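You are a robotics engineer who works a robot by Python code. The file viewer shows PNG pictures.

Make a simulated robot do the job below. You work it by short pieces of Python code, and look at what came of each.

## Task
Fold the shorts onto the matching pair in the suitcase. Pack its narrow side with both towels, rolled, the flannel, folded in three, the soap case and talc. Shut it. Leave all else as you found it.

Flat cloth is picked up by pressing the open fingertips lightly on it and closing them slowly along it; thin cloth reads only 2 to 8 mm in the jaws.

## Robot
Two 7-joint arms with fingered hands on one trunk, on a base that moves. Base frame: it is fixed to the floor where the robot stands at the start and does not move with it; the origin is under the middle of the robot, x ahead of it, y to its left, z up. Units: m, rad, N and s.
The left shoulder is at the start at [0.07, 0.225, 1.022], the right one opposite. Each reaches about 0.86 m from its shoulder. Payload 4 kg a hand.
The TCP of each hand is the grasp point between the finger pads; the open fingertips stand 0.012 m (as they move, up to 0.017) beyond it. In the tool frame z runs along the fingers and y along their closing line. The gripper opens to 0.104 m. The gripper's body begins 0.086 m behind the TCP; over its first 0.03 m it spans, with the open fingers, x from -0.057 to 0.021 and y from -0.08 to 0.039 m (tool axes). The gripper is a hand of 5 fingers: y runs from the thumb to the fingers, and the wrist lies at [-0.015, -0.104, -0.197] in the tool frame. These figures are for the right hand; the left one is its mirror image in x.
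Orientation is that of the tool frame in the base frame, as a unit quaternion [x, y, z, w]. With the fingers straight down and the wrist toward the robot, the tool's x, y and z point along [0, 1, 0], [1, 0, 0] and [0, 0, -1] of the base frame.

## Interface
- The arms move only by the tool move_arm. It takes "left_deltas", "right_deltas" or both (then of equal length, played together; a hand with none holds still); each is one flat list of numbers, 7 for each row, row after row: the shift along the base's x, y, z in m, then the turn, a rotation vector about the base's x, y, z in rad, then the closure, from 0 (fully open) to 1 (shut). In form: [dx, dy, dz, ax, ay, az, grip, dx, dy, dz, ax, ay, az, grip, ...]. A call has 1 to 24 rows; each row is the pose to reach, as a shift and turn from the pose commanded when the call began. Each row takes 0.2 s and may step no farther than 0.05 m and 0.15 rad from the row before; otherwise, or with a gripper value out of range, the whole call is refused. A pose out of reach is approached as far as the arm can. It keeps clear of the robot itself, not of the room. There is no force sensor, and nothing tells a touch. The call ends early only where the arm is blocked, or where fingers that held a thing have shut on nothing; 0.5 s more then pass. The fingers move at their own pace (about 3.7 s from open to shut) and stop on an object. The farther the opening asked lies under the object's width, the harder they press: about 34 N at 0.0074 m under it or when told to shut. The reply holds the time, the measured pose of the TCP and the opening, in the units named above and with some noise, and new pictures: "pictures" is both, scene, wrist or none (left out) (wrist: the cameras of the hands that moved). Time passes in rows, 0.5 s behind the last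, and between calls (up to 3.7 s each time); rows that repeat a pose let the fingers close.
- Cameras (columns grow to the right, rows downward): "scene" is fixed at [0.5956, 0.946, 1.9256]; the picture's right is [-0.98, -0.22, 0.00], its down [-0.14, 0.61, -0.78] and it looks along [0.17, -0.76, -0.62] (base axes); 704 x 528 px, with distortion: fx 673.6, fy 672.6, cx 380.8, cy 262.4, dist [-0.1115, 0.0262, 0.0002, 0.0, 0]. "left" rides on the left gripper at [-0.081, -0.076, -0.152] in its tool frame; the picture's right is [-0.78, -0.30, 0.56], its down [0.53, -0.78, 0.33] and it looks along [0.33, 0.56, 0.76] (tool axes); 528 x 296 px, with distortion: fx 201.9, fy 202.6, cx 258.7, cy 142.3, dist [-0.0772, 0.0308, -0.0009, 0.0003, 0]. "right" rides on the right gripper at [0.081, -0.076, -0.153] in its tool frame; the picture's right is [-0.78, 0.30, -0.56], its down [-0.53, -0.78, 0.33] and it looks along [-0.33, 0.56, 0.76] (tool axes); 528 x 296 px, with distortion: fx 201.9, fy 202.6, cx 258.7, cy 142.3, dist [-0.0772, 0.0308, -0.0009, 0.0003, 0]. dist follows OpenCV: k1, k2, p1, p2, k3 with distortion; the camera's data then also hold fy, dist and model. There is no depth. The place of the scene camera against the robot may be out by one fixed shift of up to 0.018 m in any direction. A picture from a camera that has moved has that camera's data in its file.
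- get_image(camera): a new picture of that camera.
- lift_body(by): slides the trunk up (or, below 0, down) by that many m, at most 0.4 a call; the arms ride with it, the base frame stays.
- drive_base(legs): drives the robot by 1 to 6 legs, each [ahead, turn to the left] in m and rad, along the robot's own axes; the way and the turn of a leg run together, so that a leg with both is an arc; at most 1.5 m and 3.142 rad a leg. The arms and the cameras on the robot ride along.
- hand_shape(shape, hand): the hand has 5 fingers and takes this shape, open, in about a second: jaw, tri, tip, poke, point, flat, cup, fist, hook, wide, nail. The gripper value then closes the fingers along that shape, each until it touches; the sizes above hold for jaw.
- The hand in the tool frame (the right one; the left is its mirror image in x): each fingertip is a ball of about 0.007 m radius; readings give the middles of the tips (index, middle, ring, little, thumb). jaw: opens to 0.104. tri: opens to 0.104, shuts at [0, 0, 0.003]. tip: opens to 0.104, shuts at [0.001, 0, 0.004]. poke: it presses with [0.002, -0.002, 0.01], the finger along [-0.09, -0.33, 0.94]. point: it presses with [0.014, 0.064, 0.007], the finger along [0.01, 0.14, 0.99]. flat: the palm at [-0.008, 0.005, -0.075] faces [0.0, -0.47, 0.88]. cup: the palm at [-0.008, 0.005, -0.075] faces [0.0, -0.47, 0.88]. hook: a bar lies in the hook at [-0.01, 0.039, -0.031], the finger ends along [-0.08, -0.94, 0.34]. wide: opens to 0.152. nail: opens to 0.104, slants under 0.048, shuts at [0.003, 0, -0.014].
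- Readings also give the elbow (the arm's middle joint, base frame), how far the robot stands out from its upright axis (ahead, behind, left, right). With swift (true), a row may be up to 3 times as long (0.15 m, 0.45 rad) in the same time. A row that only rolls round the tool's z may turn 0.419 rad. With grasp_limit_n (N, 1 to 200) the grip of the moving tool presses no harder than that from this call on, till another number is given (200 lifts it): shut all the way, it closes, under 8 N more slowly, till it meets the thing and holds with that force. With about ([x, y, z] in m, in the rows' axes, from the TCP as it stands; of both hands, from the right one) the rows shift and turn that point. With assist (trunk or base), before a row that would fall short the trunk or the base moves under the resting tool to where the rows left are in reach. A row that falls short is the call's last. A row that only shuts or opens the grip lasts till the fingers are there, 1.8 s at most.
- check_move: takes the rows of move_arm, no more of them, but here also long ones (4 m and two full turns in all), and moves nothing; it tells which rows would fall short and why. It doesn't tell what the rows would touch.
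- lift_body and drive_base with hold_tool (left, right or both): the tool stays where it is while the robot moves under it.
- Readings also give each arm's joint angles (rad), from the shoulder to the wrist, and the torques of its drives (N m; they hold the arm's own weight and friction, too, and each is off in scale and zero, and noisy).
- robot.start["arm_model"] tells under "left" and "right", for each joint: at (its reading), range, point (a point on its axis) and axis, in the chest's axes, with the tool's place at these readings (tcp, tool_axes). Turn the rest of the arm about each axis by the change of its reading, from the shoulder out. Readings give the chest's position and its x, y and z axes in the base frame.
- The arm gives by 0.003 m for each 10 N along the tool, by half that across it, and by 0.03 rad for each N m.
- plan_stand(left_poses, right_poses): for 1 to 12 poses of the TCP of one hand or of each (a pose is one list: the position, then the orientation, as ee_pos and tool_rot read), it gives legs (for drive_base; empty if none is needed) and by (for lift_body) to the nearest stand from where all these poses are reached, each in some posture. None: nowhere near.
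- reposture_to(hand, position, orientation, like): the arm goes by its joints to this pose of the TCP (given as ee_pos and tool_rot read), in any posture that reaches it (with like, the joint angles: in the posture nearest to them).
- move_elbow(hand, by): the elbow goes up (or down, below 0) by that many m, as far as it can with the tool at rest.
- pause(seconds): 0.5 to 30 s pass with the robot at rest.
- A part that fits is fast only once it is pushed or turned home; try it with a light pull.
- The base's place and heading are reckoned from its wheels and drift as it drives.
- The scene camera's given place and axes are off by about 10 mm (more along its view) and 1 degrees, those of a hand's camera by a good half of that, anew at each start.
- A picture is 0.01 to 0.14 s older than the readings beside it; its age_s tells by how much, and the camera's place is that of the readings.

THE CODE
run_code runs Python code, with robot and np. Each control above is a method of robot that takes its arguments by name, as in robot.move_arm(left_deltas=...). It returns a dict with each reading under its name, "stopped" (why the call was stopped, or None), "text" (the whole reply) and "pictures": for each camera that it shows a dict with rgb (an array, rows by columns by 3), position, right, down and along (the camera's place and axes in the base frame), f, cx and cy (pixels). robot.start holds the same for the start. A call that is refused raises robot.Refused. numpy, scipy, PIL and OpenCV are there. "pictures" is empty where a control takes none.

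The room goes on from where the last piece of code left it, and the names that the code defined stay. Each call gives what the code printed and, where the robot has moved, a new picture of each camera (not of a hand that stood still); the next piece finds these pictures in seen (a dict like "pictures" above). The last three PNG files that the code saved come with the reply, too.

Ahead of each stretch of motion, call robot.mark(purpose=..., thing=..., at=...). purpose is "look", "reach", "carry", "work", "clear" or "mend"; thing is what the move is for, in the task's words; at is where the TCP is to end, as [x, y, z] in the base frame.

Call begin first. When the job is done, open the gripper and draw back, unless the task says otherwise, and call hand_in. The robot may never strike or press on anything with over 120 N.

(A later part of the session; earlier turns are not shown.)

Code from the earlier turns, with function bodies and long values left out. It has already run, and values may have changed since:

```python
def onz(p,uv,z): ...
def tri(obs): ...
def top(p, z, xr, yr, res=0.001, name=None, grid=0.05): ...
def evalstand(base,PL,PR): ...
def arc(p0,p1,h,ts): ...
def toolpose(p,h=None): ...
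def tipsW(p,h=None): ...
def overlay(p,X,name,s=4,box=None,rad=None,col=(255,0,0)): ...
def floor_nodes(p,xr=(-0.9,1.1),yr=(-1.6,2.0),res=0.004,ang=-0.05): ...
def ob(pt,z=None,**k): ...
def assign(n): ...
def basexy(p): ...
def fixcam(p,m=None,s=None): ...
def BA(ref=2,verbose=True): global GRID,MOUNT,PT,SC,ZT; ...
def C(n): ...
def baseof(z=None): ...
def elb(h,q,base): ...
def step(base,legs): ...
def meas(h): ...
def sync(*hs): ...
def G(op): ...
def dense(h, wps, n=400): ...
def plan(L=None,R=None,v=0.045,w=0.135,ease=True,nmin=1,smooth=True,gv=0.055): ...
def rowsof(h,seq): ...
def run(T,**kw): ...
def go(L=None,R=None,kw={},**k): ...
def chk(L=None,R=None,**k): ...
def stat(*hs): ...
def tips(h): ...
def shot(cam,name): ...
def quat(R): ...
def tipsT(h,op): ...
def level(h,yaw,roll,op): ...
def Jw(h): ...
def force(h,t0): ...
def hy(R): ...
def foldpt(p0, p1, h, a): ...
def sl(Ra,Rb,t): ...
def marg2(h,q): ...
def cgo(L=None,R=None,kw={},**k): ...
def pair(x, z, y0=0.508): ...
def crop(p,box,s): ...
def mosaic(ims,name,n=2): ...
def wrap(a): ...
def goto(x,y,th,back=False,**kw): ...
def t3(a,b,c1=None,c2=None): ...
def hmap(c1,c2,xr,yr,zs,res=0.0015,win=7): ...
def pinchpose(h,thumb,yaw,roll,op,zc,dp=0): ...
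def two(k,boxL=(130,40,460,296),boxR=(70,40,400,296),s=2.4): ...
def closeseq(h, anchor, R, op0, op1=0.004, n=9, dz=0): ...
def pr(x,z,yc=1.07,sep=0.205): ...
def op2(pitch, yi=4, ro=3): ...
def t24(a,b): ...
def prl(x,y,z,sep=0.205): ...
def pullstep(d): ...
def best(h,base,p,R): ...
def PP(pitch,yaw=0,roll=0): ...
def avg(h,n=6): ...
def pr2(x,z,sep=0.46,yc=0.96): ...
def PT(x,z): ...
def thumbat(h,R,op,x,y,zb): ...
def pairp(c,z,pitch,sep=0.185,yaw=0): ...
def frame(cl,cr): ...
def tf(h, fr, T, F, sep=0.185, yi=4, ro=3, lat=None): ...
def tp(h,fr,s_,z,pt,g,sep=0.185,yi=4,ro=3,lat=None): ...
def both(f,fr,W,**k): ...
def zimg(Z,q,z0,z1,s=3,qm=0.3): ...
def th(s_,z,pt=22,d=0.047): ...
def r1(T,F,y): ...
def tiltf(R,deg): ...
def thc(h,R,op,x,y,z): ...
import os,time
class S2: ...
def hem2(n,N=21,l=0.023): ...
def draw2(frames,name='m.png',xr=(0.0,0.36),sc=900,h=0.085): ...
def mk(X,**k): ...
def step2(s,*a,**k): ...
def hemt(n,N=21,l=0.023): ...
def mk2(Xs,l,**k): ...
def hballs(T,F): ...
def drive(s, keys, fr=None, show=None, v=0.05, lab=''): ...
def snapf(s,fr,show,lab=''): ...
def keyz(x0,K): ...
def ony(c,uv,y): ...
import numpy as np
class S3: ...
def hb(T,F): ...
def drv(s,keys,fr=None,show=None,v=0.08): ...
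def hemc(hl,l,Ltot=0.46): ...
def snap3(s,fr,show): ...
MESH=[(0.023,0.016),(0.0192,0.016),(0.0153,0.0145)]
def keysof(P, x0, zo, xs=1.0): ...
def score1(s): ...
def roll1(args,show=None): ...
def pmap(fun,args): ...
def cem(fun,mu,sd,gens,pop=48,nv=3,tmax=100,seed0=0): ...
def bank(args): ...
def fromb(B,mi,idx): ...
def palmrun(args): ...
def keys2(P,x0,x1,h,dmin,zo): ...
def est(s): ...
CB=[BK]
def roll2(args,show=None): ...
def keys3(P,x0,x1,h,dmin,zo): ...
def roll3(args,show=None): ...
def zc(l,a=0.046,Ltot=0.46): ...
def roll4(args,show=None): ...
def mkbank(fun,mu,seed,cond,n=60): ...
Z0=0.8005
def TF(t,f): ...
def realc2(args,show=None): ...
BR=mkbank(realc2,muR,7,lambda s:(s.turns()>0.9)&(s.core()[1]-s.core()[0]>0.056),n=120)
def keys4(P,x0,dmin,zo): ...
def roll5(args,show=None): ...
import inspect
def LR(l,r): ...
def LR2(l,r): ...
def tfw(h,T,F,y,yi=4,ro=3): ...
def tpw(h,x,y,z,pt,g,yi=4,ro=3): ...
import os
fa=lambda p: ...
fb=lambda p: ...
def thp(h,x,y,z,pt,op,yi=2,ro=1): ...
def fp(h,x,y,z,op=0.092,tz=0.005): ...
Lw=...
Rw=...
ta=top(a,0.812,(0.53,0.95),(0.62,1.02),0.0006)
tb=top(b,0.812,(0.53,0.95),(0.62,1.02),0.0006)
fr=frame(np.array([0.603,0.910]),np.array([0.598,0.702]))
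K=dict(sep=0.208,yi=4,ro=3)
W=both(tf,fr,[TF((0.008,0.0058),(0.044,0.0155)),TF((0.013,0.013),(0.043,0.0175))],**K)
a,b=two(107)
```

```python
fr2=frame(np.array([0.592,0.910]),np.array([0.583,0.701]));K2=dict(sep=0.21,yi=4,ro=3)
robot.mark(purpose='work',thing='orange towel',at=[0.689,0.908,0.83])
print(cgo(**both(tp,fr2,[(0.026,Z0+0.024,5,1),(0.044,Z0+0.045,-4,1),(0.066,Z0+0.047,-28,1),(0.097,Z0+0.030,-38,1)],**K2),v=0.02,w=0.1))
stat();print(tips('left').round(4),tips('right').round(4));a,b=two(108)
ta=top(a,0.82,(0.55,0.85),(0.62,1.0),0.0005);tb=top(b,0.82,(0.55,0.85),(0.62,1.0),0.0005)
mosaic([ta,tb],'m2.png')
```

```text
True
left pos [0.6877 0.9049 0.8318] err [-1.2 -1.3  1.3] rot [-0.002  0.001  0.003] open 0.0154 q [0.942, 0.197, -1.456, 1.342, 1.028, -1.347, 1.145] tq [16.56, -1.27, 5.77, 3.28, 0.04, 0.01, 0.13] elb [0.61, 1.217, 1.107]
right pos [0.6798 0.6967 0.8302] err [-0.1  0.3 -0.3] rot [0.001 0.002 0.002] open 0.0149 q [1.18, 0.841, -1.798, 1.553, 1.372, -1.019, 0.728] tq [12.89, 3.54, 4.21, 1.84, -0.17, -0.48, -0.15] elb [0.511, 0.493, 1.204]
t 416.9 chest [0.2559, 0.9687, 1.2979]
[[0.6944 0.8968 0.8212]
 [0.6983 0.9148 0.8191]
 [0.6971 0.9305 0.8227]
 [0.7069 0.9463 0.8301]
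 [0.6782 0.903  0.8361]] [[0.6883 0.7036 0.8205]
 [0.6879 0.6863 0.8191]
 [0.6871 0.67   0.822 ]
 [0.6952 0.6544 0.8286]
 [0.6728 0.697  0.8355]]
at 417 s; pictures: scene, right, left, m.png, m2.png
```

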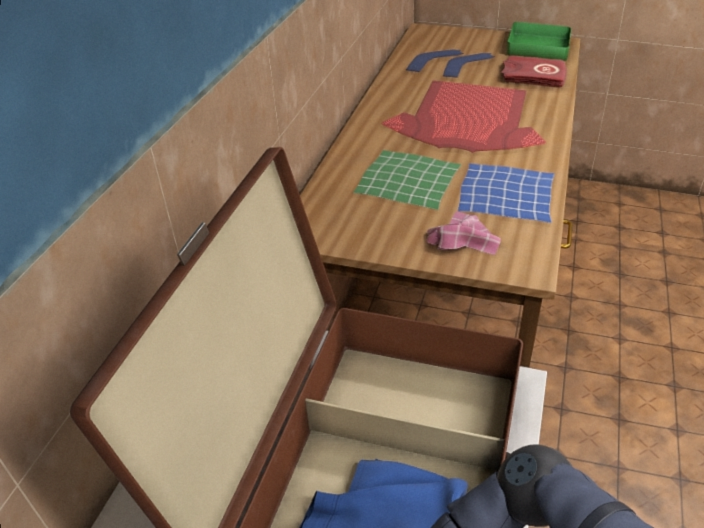

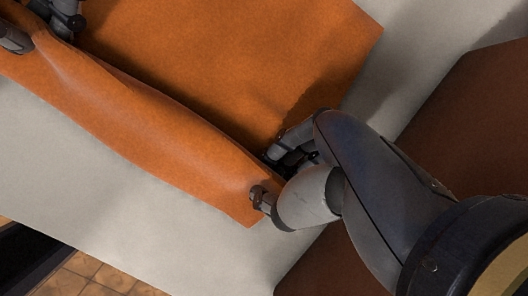

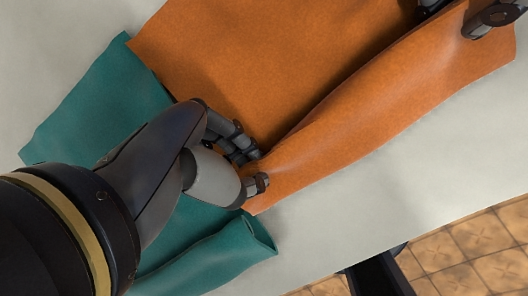

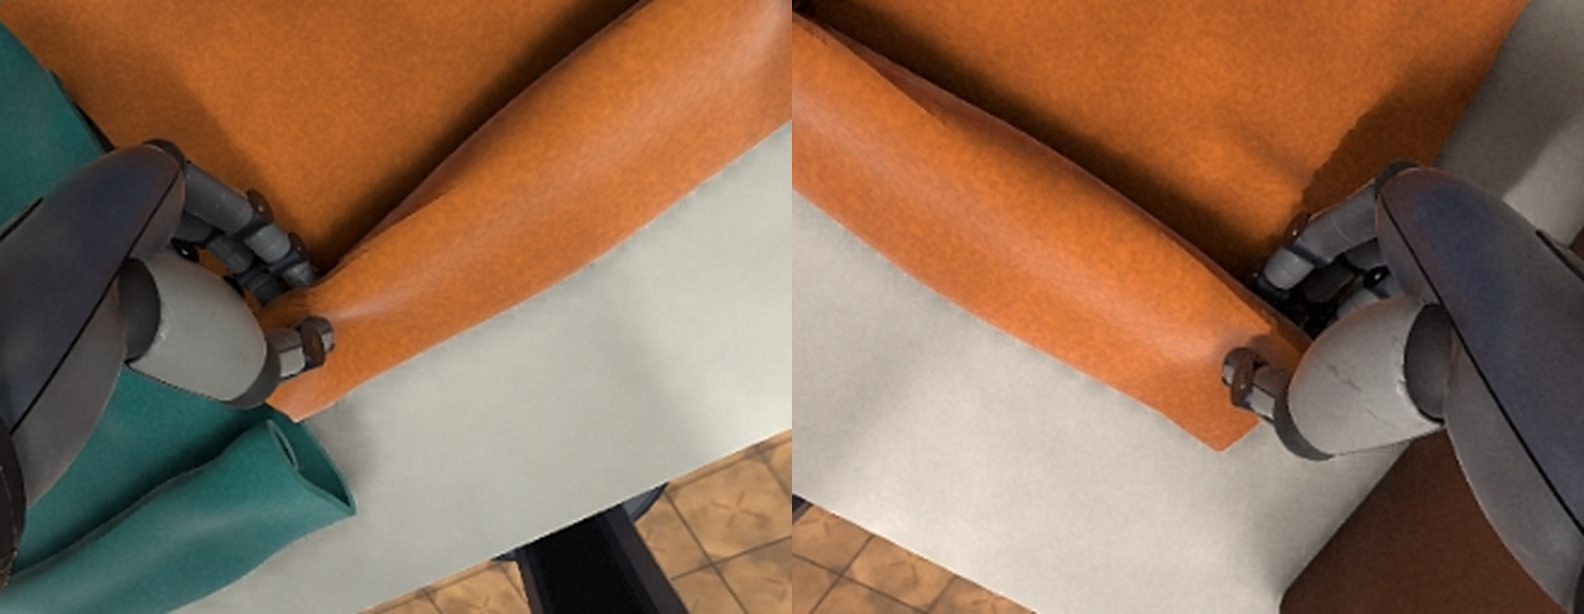

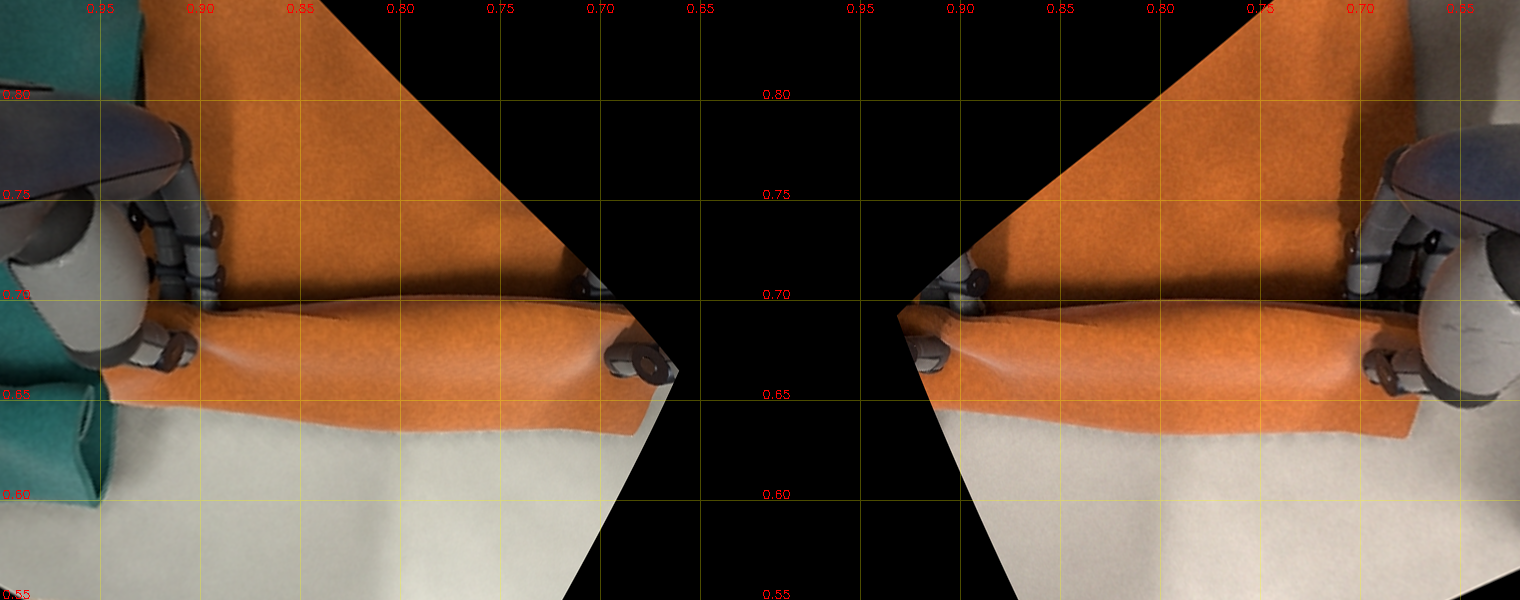

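```python
print(cgo(**both(tf,fr2,[TF((0.093,0.031),(0.128,0.020)),TF((0.101,0.028),(0.152,0.025)),TF((0.110,0.045),(0.170,0.05)),TF((0.075,0.068),(0.140,0.078)),TF((0.035,0.062),(0.102,0.076))],**K2),v=0.025,w=0.12))
a,b=two(109)
ta=top(a,0.815,(0.58,0.95),(0.62,1.0),0.00055);tb=top(b,0.815,(0.58,0.95),(0.62,1.0),0.00055)
mosaic([ta,tb],'m2.png')
```

```text
True
at 420 s; pictures: scene, right, left, m.png, m2.png
```

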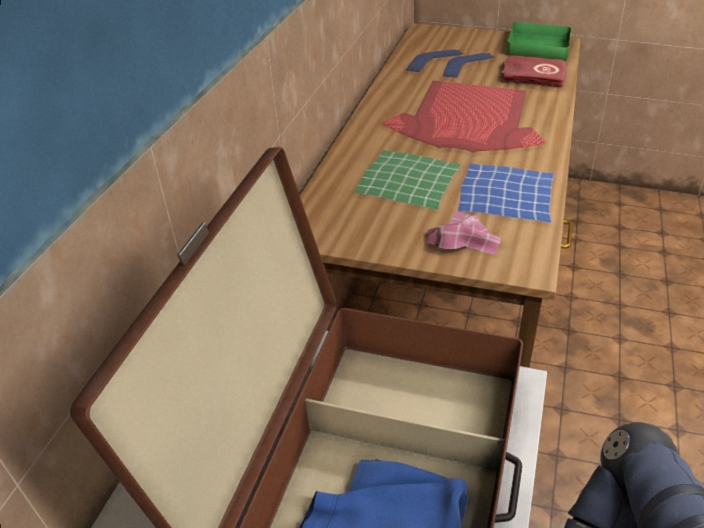

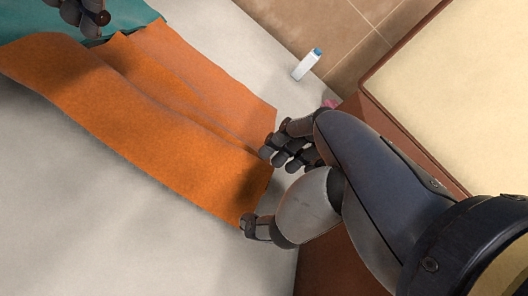

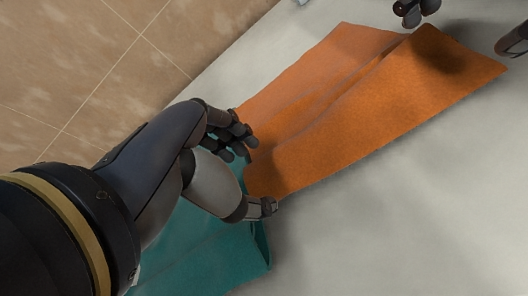

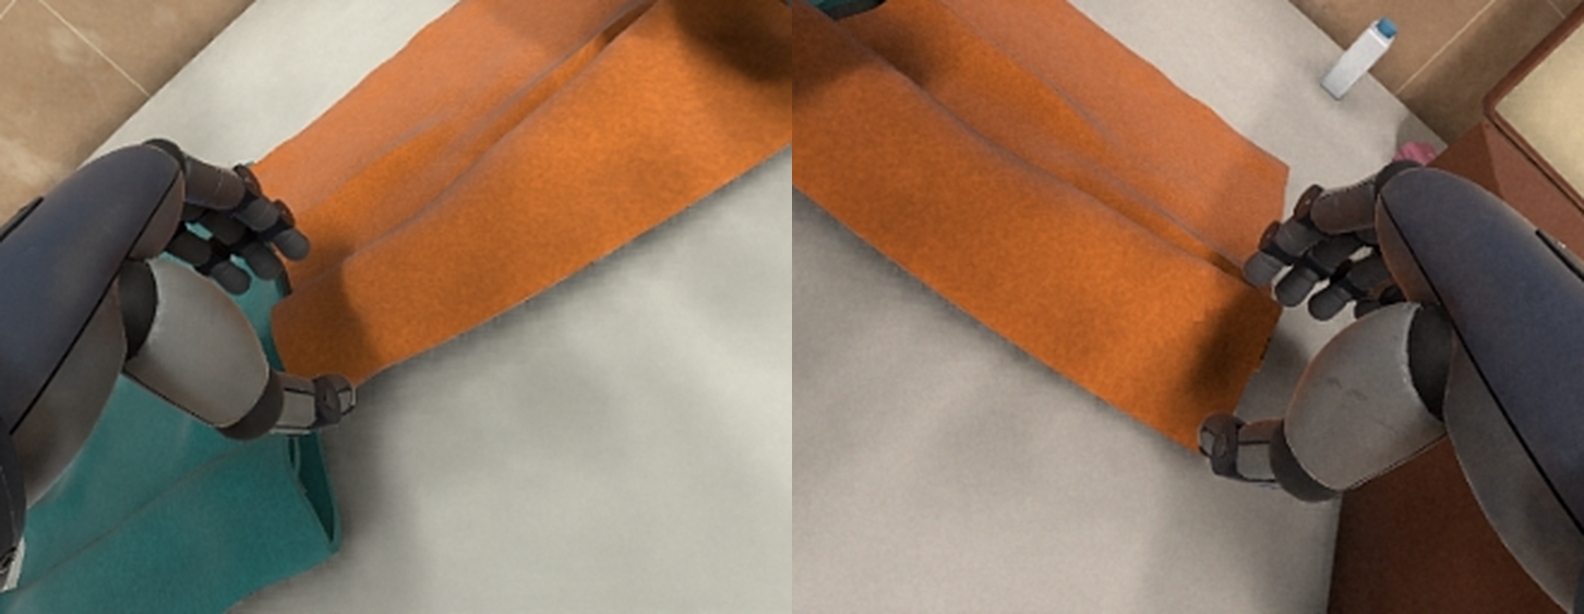

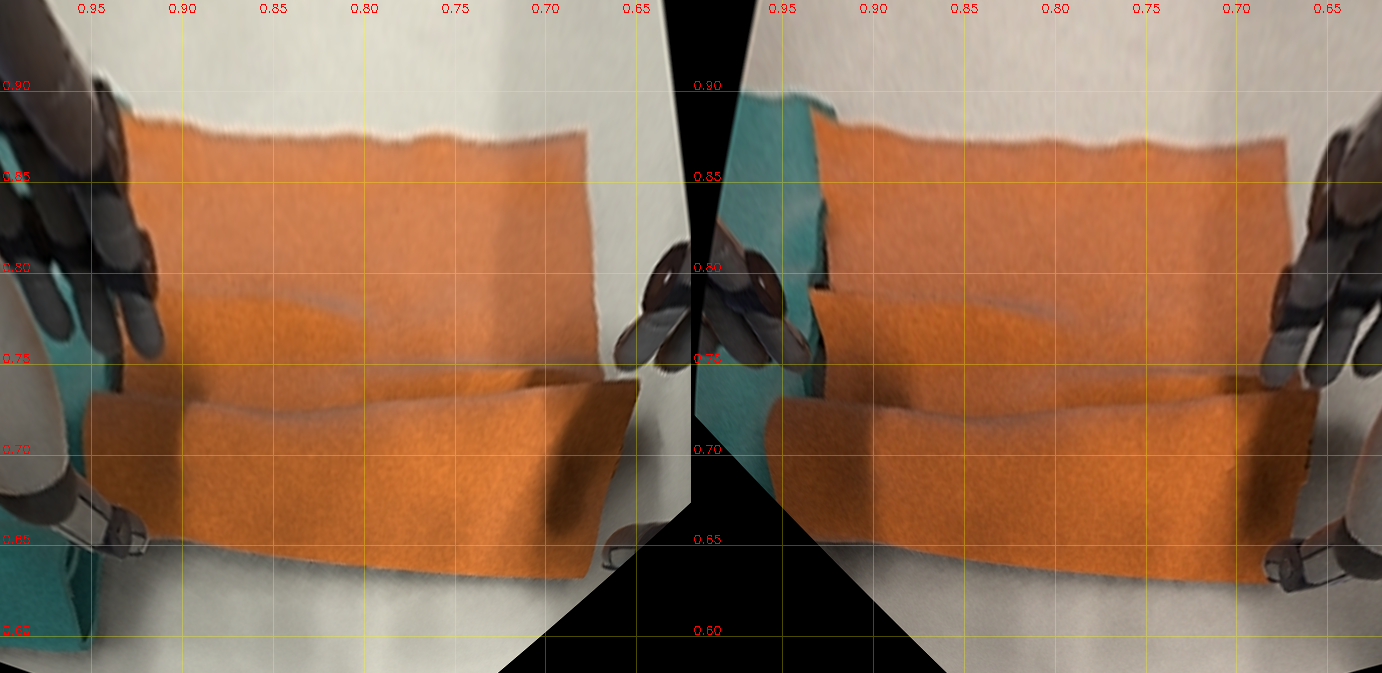

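```python
mosaic([crop(a,(380,0,528,120),7),crop(b,(180,130,328,250),7)],'z4.png')
mosaic([crop(a,(210,130,358,250),7),crop(b,(0,0,148,120),7)],'z5.png')
```

```text
at 420 s; pictures: none, as the robot has not moved
```

View /workdir/runs/start0/z4.png

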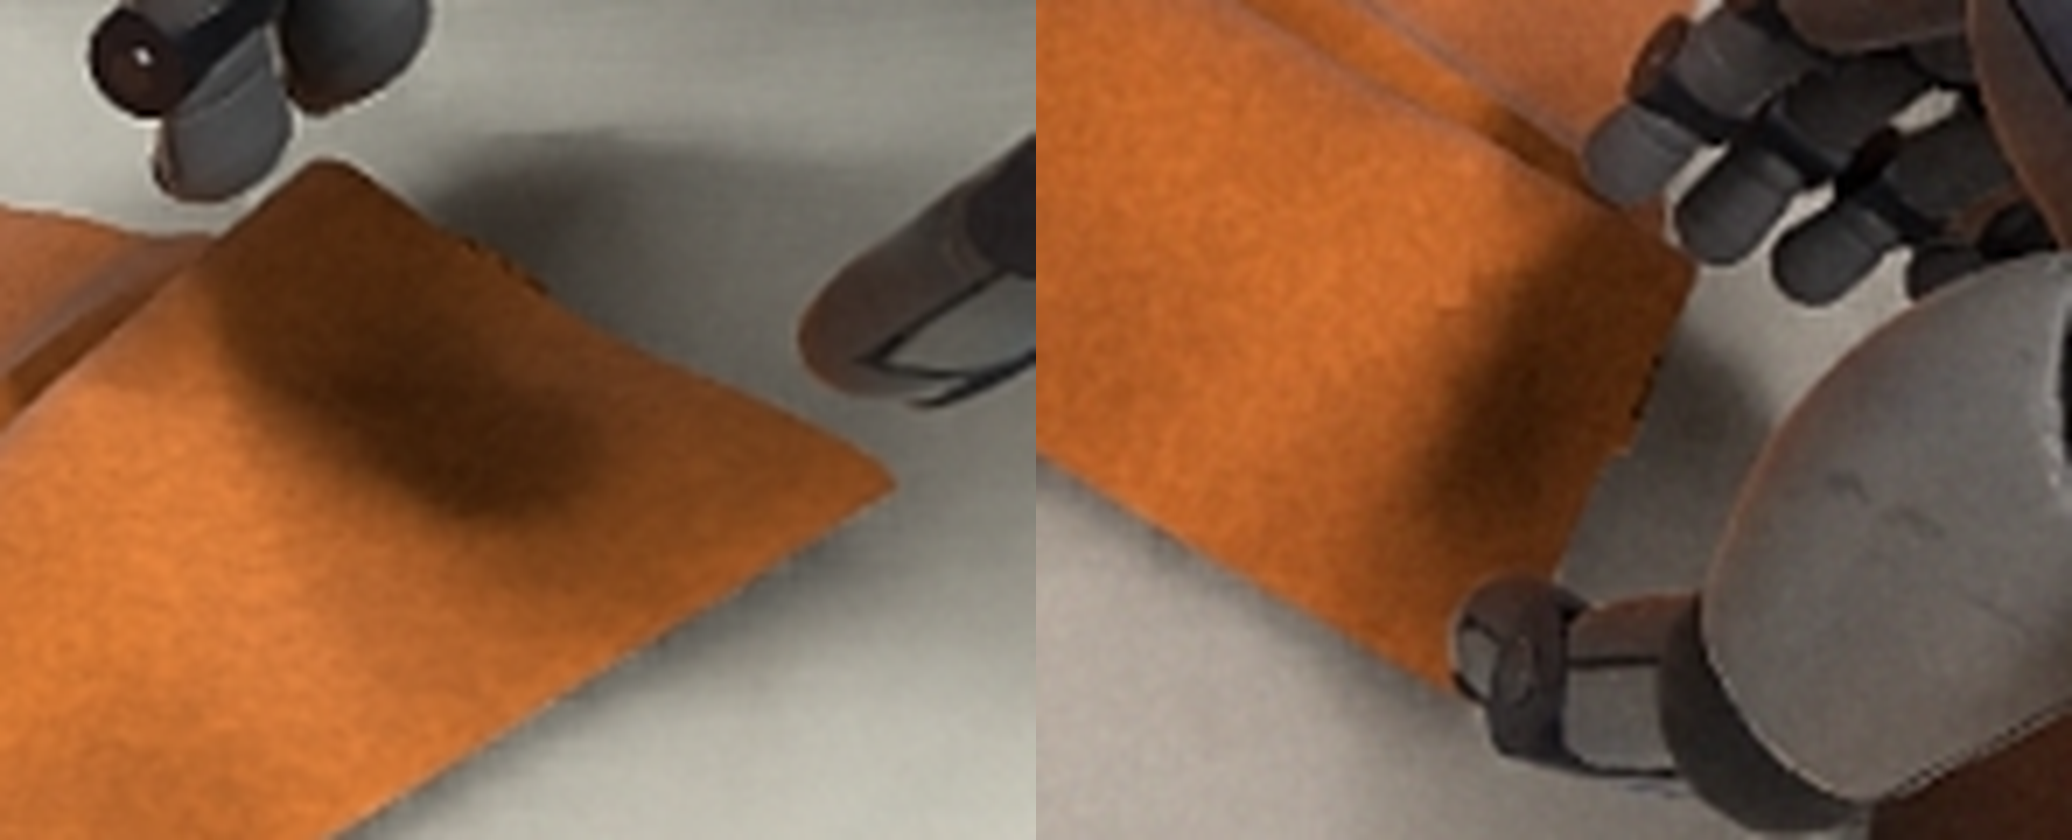

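View /workdir/runs/start0/z5.png

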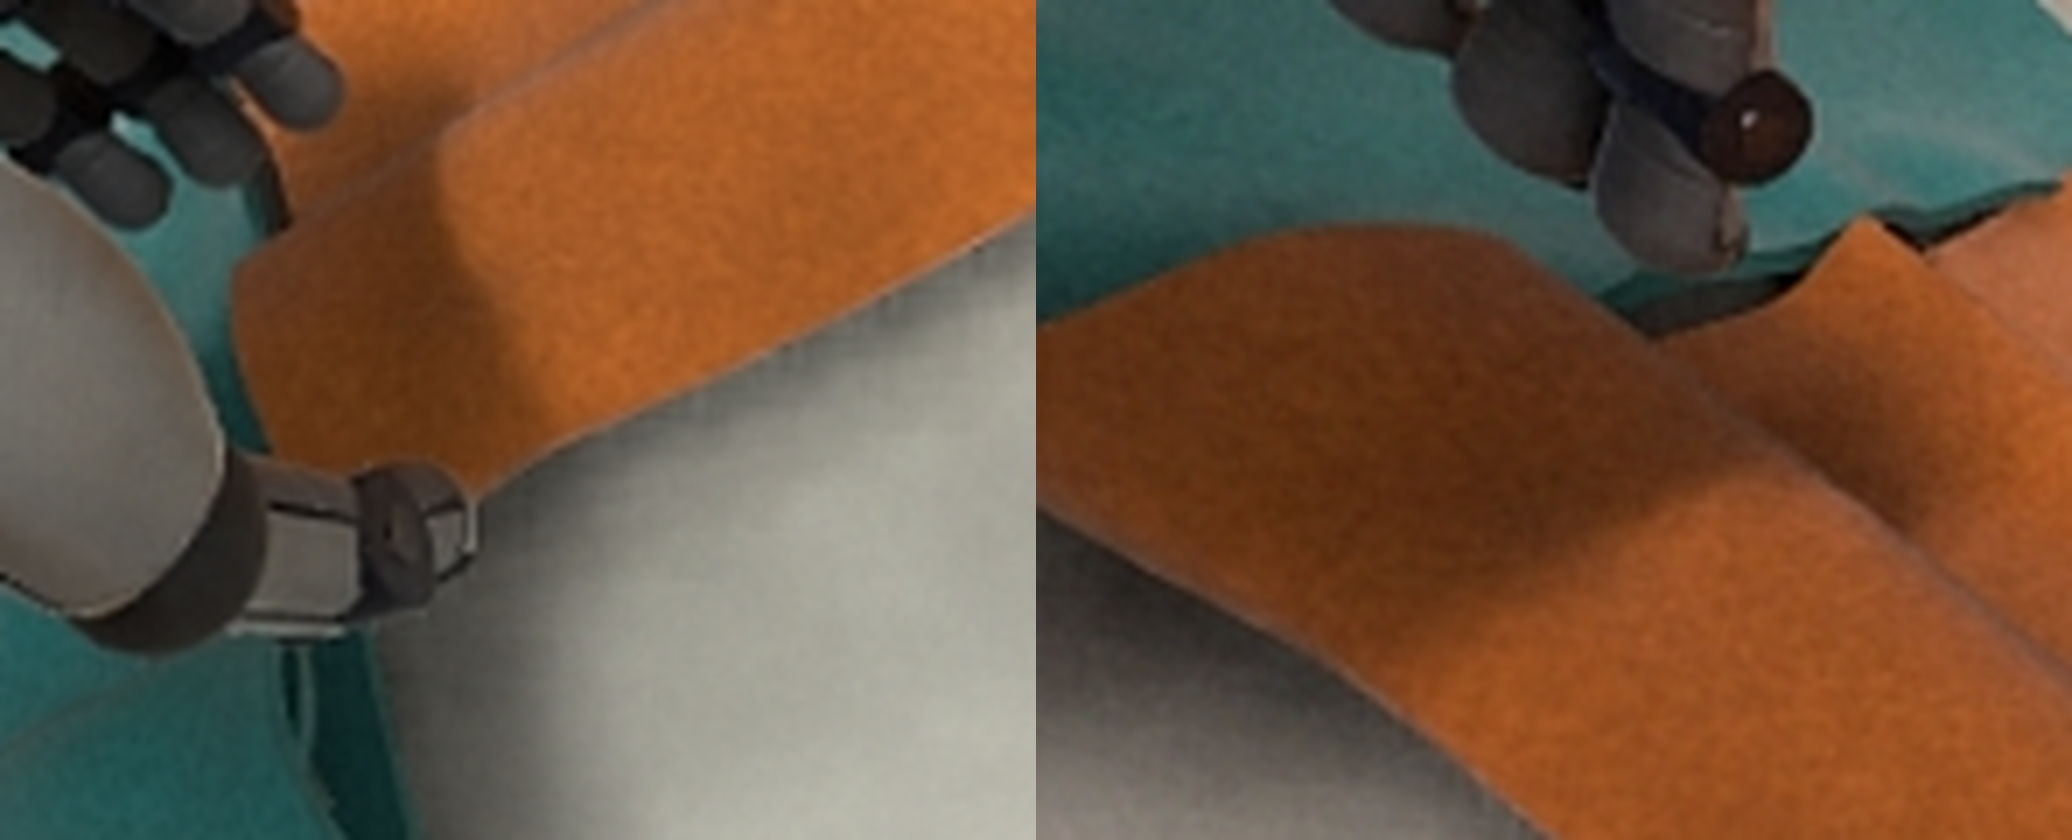

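```python
for nm,l,r in [('front R',(380+340/7,165/7),(180+(1692-1036)/7,130+270/7)),('mid R',(380+545/7,292/7),(180+(1625-1036)/7,130+452/7)),('front L',(210+235/7,130+268/7),((1490-1036)/7,236/7))]:
    X,e=tri([(a,l),(b,r)]);print(nm,X.round(4),e.round(4))
print(onz(a,(380+893/7,485/7),0.806))
print([m for m in dir(S3) if not m.startswith('__')])
import dis
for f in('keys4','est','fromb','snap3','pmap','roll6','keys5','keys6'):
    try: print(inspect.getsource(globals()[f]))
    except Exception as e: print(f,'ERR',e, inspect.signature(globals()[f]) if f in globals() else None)
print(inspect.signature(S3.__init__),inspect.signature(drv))
```

```text
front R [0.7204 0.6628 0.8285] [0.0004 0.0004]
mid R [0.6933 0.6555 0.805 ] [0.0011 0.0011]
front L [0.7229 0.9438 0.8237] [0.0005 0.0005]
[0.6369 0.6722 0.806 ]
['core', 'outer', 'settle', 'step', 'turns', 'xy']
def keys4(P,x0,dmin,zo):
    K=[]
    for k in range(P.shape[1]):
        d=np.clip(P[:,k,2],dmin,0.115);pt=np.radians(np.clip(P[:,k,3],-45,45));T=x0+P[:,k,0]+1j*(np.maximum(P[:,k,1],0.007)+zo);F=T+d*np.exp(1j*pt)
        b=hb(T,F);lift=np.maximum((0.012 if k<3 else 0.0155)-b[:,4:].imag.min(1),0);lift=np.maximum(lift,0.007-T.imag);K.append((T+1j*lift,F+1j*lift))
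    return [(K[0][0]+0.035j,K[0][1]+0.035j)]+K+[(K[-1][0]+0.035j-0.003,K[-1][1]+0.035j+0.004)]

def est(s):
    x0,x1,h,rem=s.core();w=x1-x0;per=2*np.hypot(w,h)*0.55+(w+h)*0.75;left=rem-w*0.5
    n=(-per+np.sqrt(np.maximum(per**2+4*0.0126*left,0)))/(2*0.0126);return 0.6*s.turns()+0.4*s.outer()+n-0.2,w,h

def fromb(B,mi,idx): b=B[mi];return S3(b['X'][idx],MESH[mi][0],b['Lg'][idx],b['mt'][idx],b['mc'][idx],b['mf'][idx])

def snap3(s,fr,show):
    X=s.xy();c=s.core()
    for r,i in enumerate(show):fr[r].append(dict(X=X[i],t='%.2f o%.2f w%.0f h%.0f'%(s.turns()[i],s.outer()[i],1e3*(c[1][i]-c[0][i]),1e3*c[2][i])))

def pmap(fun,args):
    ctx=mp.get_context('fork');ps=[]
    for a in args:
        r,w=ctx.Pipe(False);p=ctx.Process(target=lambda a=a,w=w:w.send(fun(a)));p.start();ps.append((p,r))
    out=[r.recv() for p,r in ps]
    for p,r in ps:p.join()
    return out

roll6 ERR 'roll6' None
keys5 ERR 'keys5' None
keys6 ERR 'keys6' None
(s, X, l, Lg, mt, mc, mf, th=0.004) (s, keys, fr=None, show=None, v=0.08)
at 420 s; pictures: none, as the robot has not moved
```

```python
print(MESH, os.cpu_count())
for n,v in list(globals().items()):
    if isinstance(v,list) and len(v)==3 and isinstance(v[0],dict) and 'X' in v[0]:
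        print(n,[(len(b['X']),b['X'].shape[1])+tuple(float(np.mean(b[k]).round(3)) for k in('t','o','w','h','rem') if k in b) for b in v])
print(type(CB),len(CB)); print([ (len(b['X']),)+tuple(float(np.mean(b[k]).round(3)) for k in('t','o','w','h','rem','Lg','mt','mc','mf') if k in b) for b in CB[0]])
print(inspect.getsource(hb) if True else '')
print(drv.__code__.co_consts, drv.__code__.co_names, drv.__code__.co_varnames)
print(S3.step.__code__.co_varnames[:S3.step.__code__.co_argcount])
```

```text
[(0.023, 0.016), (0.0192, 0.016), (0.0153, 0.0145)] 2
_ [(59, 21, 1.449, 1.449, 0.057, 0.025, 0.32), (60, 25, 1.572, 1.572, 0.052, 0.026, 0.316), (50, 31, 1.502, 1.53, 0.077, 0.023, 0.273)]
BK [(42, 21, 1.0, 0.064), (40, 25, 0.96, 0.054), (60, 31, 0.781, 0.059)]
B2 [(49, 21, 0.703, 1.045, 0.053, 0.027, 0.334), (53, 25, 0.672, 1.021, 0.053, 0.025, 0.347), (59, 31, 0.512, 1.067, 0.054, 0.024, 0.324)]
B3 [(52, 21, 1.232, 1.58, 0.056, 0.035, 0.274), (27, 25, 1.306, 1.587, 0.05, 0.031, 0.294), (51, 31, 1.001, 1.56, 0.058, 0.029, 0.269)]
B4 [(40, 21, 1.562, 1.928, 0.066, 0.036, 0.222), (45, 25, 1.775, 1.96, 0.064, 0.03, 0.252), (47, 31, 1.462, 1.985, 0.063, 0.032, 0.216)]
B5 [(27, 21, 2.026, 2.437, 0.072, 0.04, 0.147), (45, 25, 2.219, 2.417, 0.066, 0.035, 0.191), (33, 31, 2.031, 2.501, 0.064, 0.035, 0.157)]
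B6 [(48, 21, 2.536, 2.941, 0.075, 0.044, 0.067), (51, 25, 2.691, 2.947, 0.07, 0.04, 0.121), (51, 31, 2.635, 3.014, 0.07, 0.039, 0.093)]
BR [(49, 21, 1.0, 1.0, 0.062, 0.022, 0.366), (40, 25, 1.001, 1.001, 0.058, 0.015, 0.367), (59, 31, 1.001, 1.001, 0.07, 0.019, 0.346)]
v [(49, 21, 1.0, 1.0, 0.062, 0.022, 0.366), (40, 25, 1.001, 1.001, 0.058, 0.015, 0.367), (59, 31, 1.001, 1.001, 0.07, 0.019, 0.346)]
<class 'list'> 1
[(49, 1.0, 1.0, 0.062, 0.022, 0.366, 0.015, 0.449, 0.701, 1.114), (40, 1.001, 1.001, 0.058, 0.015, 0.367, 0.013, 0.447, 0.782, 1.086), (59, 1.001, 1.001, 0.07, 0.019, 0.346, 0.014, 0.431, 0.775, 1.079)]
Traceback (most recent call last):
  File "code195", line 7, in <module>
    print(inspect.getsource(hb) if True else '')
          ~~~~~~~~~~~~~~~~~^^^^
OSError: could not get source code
at 420 s; pictures: none, as the robot has not moved
```

```python
def rollX(args,show=None):
    P,mi,seed,nv=args;return roll5(args,show)
PX=np.array([[-0.016,0.006,0.061,10],[0.008,0.0058,0.037,14],[0.014,0.015,0.02,8],[0.012,0.022,0.01,5],[0.032,0.043,0.01,-4],[0.054,0.050,0.01,-28],[0.087,0.0355,0.01,-38],[0.093,0.031,0.037,-17],[0.101,0.028,0.051,-3],[0.110,0.045,0.06,5]])
CB[0]=BR
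t0=time.time()
def f(mi):
    fr_,s=roll5((PX[None],mi,1,12),[0,1]);x0,x1,h,rem=s.core();return fr_,np.c_[s.turns(),s.outer(),x1-x0,h,rem]
out=pmap(f,range(3));print(time.time()-t0)
for fr_,st in out: print(st.mean(0).round(3),st.std(0).round(3))
F=[r for fr_,st in out for r in fr_]
xs=F[0][0]['X'][:,0].min()
draw2([[r[i] for i in (0,2,4,6,7,8,9,len(r)-1)] for r in F],'m.png',xr=(xs-0.03,xs+0.19),sc=900)
```

```text
2.4761078357696533
[1.001 1.001 0.066 0.021 0.345] [0.001 0.001 0.005 0.005 0.013]
[1.367 1.367 0.057 0.027 0.324] [0.202 0.202 0.003 0.003 0.014]
[1.133 1.134 0.073 0.021 0.313] [0.23  0.231 0.009 0.002 0.028]
at 420 s; pictures: m.png
```

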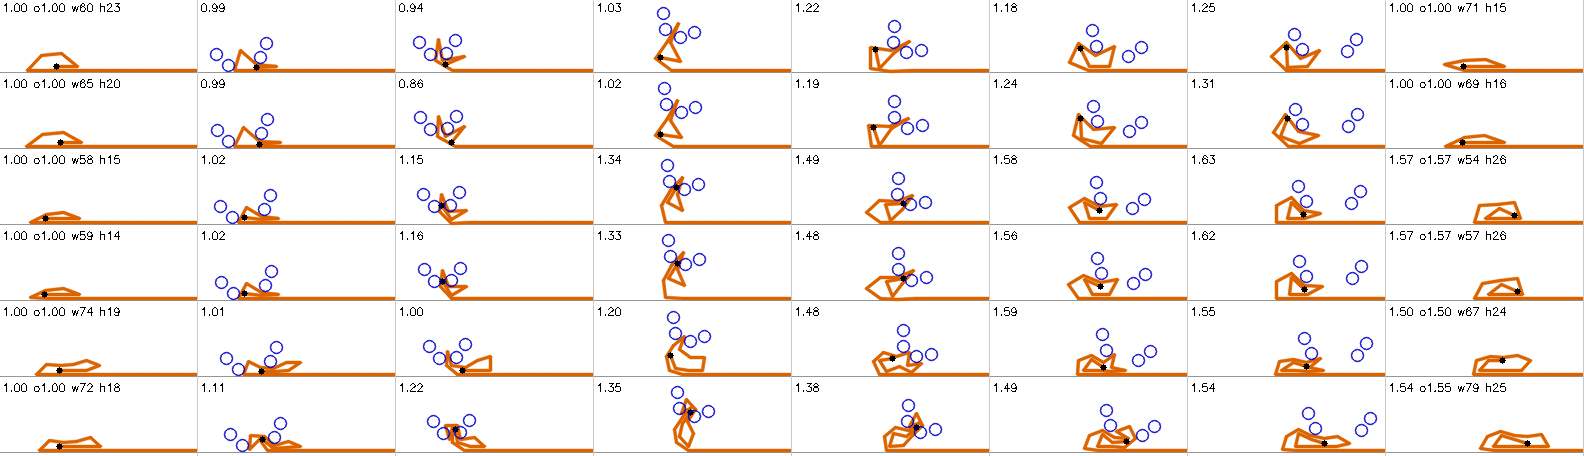

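```python
def spiral(w,h,sl,flat,l,n):
    P=[(flat,0.002),(0.008,0.002)]
    def arc(cx,z0,z1,side,rx):
        t=np.linspace(0,np.pi,12);return [(cx+side*rx*np.sin(u),z0+(z1-z0)*(1-np.cos(u))/2) for u in t]
    hr=h-0.002 if sl<0.01 else 0.014
    P+=arc(0.008,0.002,hr,-1,0.008)
    if sl>=0.01: P+=[(sl+0.018,h-0.003)]
    P+=arc(w-0.014,h-0.002,0.0065,1,0.012)+arc(sl+0.018,0.0065,h-0.008,-1,0.009)+arc(w-0.018,h-0.007,0.011,1,0.008)+[(sl+0.02,0.011)]
    P=np.array(P);d=np.r_[0,np.cumsum(np.linalg.norm(np.diff(P,axis=0),axis=1))];t=np.linspace(0,d[-1],4000);Q=np.c_[np.interp(t,d,P[:,0]),np.interp(t,d,P[:,1])]
    out=[Q[0]];i=0
    while len(out)<n:
        j=i+np.argmax(np.linalg.norm(Q[i:]-out[-1],axis=1)>=l)
        if j==i: out.append(out[-1]+(out[-1]-out[-2]));continue
        out.append(Q[j]);i=j
    return np.array(out[::-1])+[0.1,0]
def synth(wr,slr,flat,n=40,seed=0):
    def f(mi):
        r=np.random.default_rng(seed+mi);b=BR[mi];N=b['X'].shape[1];idx=r.choice(len(b['X']),n)
        X=np.array([spiral(r.uniform(*wr),0.03,r.uniform(*slr),flat+r.uniform(-0.012,0.012),MESH[mi][0],N) for _ in range(n)])
        s=S3(X,MESH[mi][0],b['Lg'][idx],b['mt'][idx],b['mc'][idx],b['mf'][idx]);s.settle(0.8);x0,x1,h,rem=s.core();t=s.turns()
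        ok=np.isfinite(h)&(t>1.35)&(x1-x0>wr[0]-0.006)&(x1-x0<wr[1]+0.006)
        return dict(X=s.xy()[ok],Lg=s.Lg[ok],mt=s.mt[ok],mc=s.mc[ok],mf=s.mf[ok],t=t[ok],o=s.outer()[ok],w=(x1-x0)[ok],h=h[ok],rem=rem[ok])
    B=pmap(f,range(3));print([(len(b['t']),)+tuple(float(b[k].mean().round(3)) for k in('t','o','w','h','rem')) for b in B]);return B
BSR=synth((0.082,0.09),(0.018,0.03),0.232);BSL=synth((0.07,0.078),(0.0,0.012),0.235)
draw2([[dict(X=b['X'][i]) for b in B for i in range(min(2,len(b['X'])))] for B in(BSR,BSL)],'m.png',xr=(0.06,0.28),sc=1200,h=0.06)
print('ok')
```

```text
[(3, 2.001, 2.01, 0.081, 0.031, 0.229), (12, 2.041, 2.079, 0.086, 0.028, 0.214), (31, 2.041, 2.051, 0.082, 0.029, 0.222)]
[(10, 1.918, 1.93, 0.072, 0.028, 0.244), (25, 1.947, 2.034, 0.073, 0.029, 0.23), (39, 1.882, 1.896, 0.077, 0.026, 0.24)]
ok
at 420 s; pictures: m.png
```

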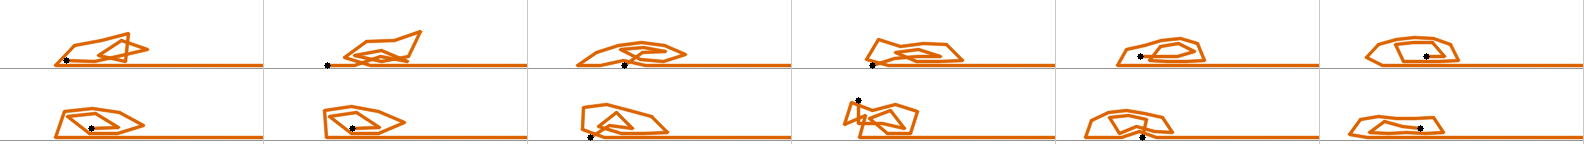

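```python
def Z(t,f): return ((t[0],t[1]+Z0),(f[0],f[1]+Z0))
def hw(h,y,W,yi=4,ro=3): return [tfw(h,*Z(*w),y,yi,ro) for w in W]
def shut(W): return W+[(W[-1][0],W[-1][1],1.0)]
robot.mark(purpose='work',thing='orange towel',at=[0.675,0.905,0.822])
yl,yr=0.905,0.702
print(cgo(L=hw('left',yl,[((0.633,0.03),(0.695,0.046)),((0.636,0.006),(0.695,0.0205))],6),R=hw('right',yr,[((0.615,0.03),(0.688,0.047)),((0.618,0.006),(0.688,0.021))],2),v=0.025))
print(tips('left').round(4),tips('right').round(4))
a,b=two(110)
print(cgo(L=shut(hw('left',yl,[((0.660,0.0058),(0.695,0.0195)),((0.665,0.013),(0.694,0.0215))],6)),R=shut(hw('right',yr,[((0.650,0.0058),(0.688,0.020)),((0.658,0.013),(0.687,0.022))],2)),gv=0.04,kw=dict(grasp_limit_n=10)))
stat();print(tips('left').round(4),tips('right').round(4));a,b=two(111)
```

```text
True
[[0.6934 0.8926 0.8253]
 [0.6958 0.9089 0.8246]
 [0.6968 0.9248 0.8271]
 [0.6969 0.9417 0.8403]
 [0.6353 0.9044 0.8102]] [[0.6867 0.7109 0.8249]
 [0.6873 0.6938 0.8241]
 [0.6883 0.6771 0.8279]
 [0.6878 0.6627 0.8385]
 [0.6168 0.7032 0.8093]]
True
left pos [0.6777 0.9017 0.8233] err [-0.7 -1.9  2.4] rot [-0.002 -0.005 -0.003] open 0.0163 q [0.799, 0.23, -1.868, 1.733, -0.253, -1.511, 1.855] tq [10.47, -1.37, 4.07, 2.96, 0.0, -0.31, 0.08] elb [0.573, 1.231, 1.067]
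right pos [0.6709 0.7031 0.8222] err [-0.5  0.7  1. ] rot [-0.001 -0.001  0.003] open 0.0154 q [0.625, 1.08, -1.663, 1.976, -0.593, -0.878, 1.936] tq [6.34, 9.8, 2.37, 4.2, -0.41, -0.77, -0.1] elb [0.393, 0.452, 1.156]
t 424.8 chest [0.2558, 0.9689, 1.2979]
[[0.6907 0.8937 0.8245]
 [0.6938 0.9114 0.8232]
 [0.6926 0.9283 0.8267]
 [0.6916 0.9436 0.8381]
 [0.6683 0.9018 0.8197]] [[0.6835 0.7093 0.8238]
 [0.687  0.6922 0.8228]
 [0.6831 0.6751 0.8243]
 [0.6805 0.66   0.8357]
 [0.6623 0.7051 0.8177]]
at 425 s; pictures: scene, right, left, m.png
```

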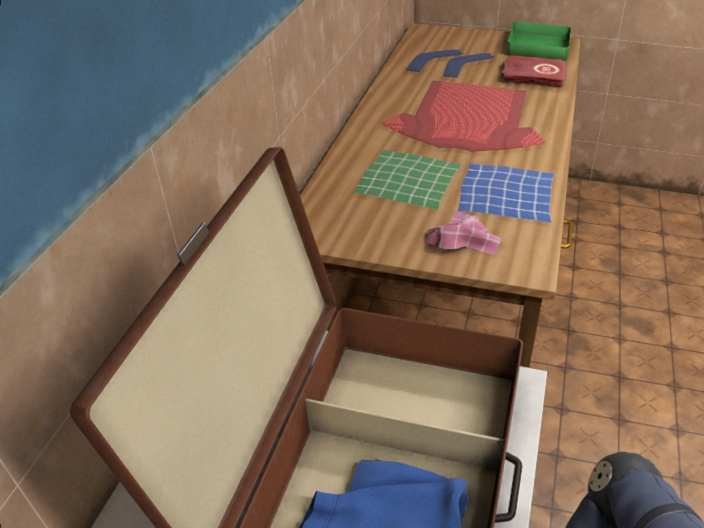

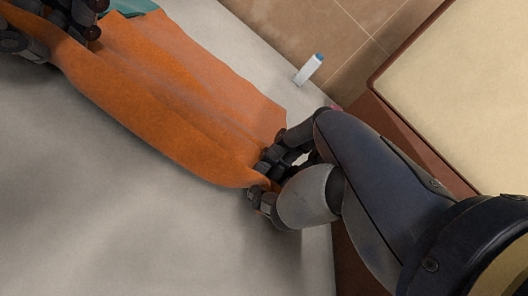

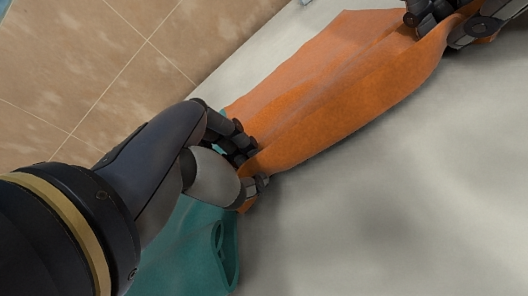

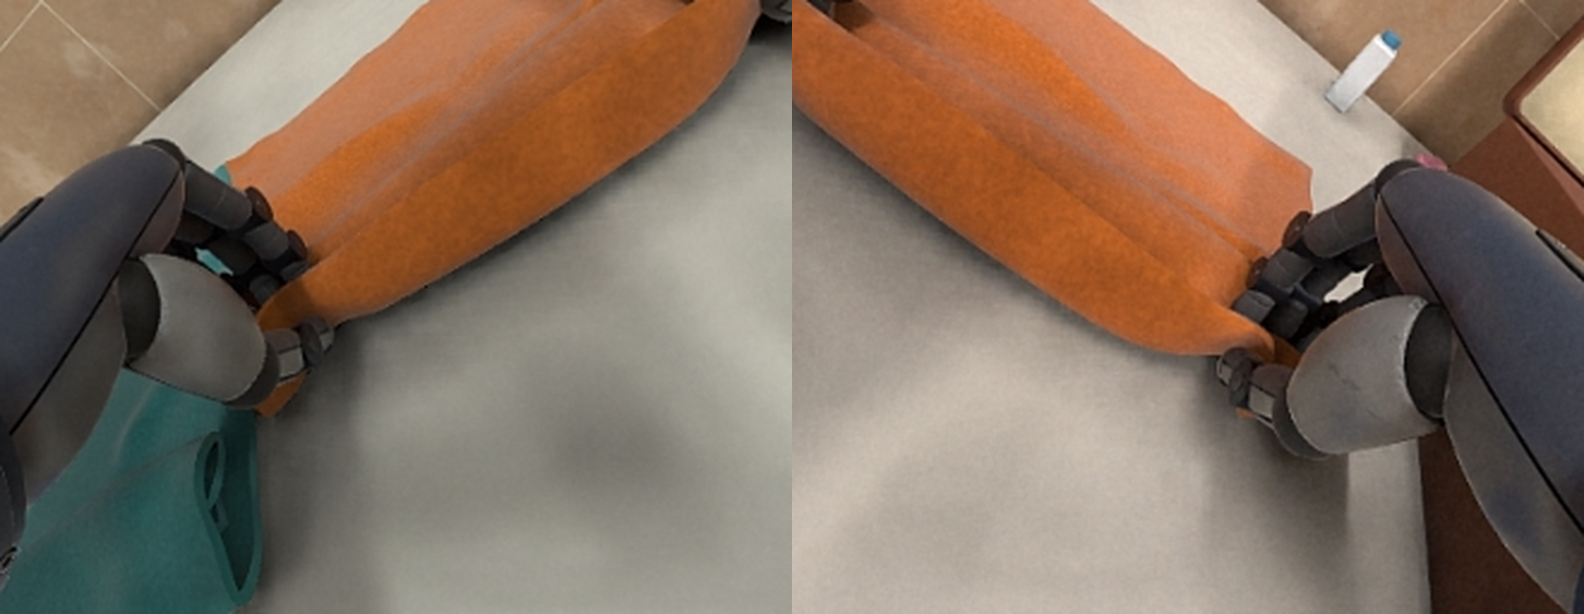

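```python
def hp(h,y,W,dx=0,yi=4,ro=3): return [tpw(h,x+dx,y,Z0+z,pt,1,yi,ro) for x,z,pt in W]
ARC=[(0.672,0.034,8),(0.686,0.058,-5),(0.718,0.068,-24),(0.750,0.056,-36),(0.768,0.035,-40)]
robot.mark(purpose='work',thing='orange towel',at=[0.768,0.904,0.835])
print(cgo(L=hp('left',0.904,ARC[:3],0,5),R=hp('right',0.702,ARC[:3],-0.007,3),v=0.02,w=0.1))
stat();a,b=two(112)
```

```text
True
left pos [0.7177 0.9037 0.869 ] err [-0.3 -0.3  0.5] rot [-0.003 -0.     0.   ] open 0.0126 q [0.986, 0.255, -1.463, 1.538, 0.813, -1.36, 1.312] tq [17.28, -1.99, 7.39, 3.36, -0.14, 0.27, 0.13] elb [0.616, 1.235, 1.121]
right pos [0.7109 0.7029 0.8684] err [-0.1  0.9 -0.1] rot [ 0.004  0.003 -0.002] open 0.0112 q [1.246, 0.922, -1.792, 1.74, 1.131, -0.937, 0.897] tq [12.18, 3.21, 4.58, 2.92, -0.33, 0.22, -0.01] elb [0.497, 0.476, 1.225]
t 427.1 chest [0.2564, 0.9688, 1.2974]
at 427 s; pictures: scene, right, left, m.png
```

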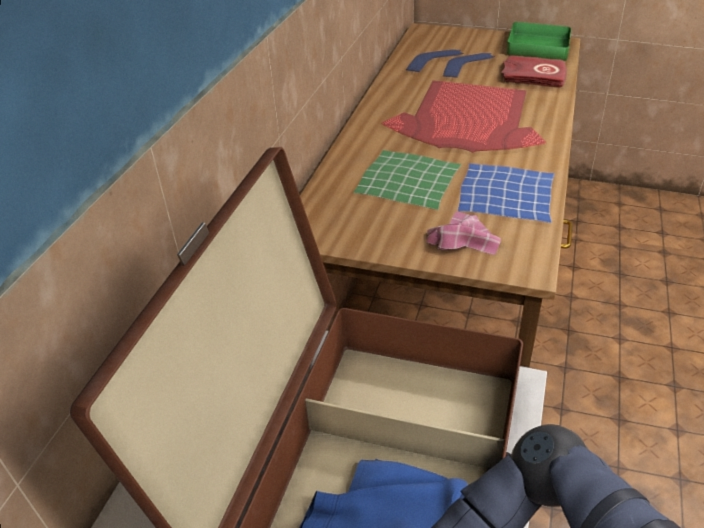

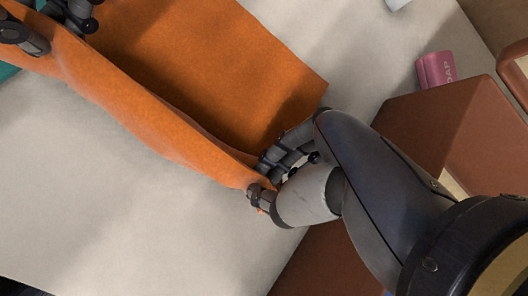

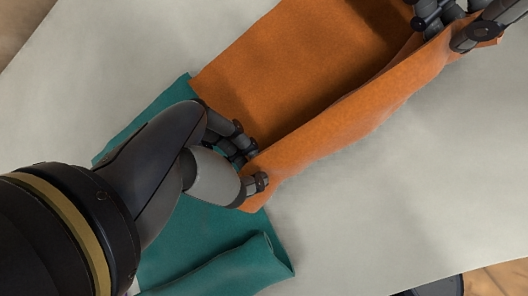

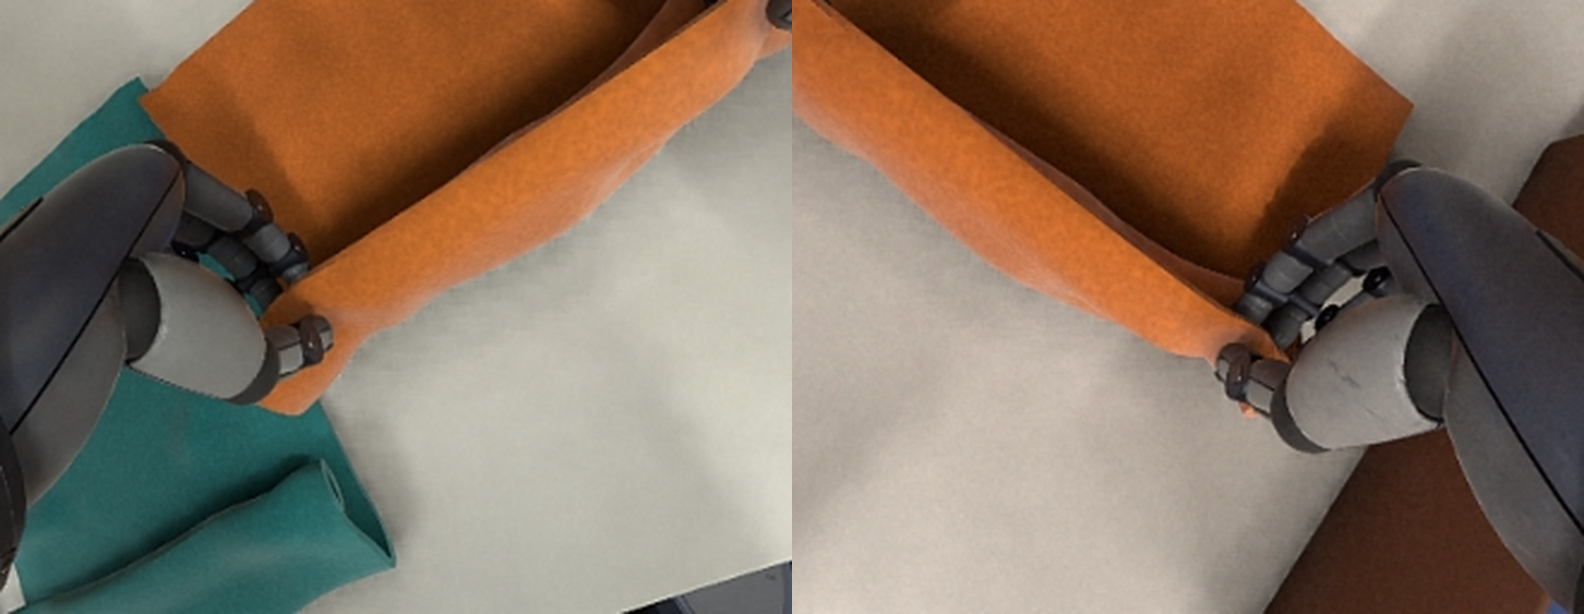

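```python
A2=[(0.734,0.056,-30),(0.754,0.047,-37),(0.768,0.035,-40)]
print(cgo(L=hp('left',0.904,A2,0,5),R=hp('right',0.702,A2,-0.005,3),v=0.02,w=0.1))
stat();a,b=two(113)
ta=top(a,0.82,(0.65,0.92),(0.62,1.0),0.0005);tb=top(b,0.82,(0.65,0.92),(0.62,1.0),0.0005)
mosaic([ta,tb],'m2.png')
```

```text
True
left pos [0.7675 0.9036 0.8361] err [-0.5 -0.4  0.6] rot [ 0.     0.    -0.003] open 0.0106 q [1.009, 0.056, -1.36, 0.925, 1.124, -1.326, 0.867] tq [19.28, -2.42, 4.77, 2.89, 0.17, 0.22, 0.18] elb [0.622, 1.169, 1.125]
right pos [0.763  0.7026 0.8363] err [0.  0.6 0.8] rot [-0.001 -0.    -0.006] open 0.011 q [1.204, 0.611, -1.735, 1.145, 1.536, -1.121, 0.48] tq [14.81, 2.54, 3.47, 1.66, -0.11, 0.04, -0.07] elb [0.561, 0.55, 1.193]
t 428.5 chest [0.2561, 0.9687, 1.2974]
at 429 s; pictures: scene, right, left, m.png, m2.png
```

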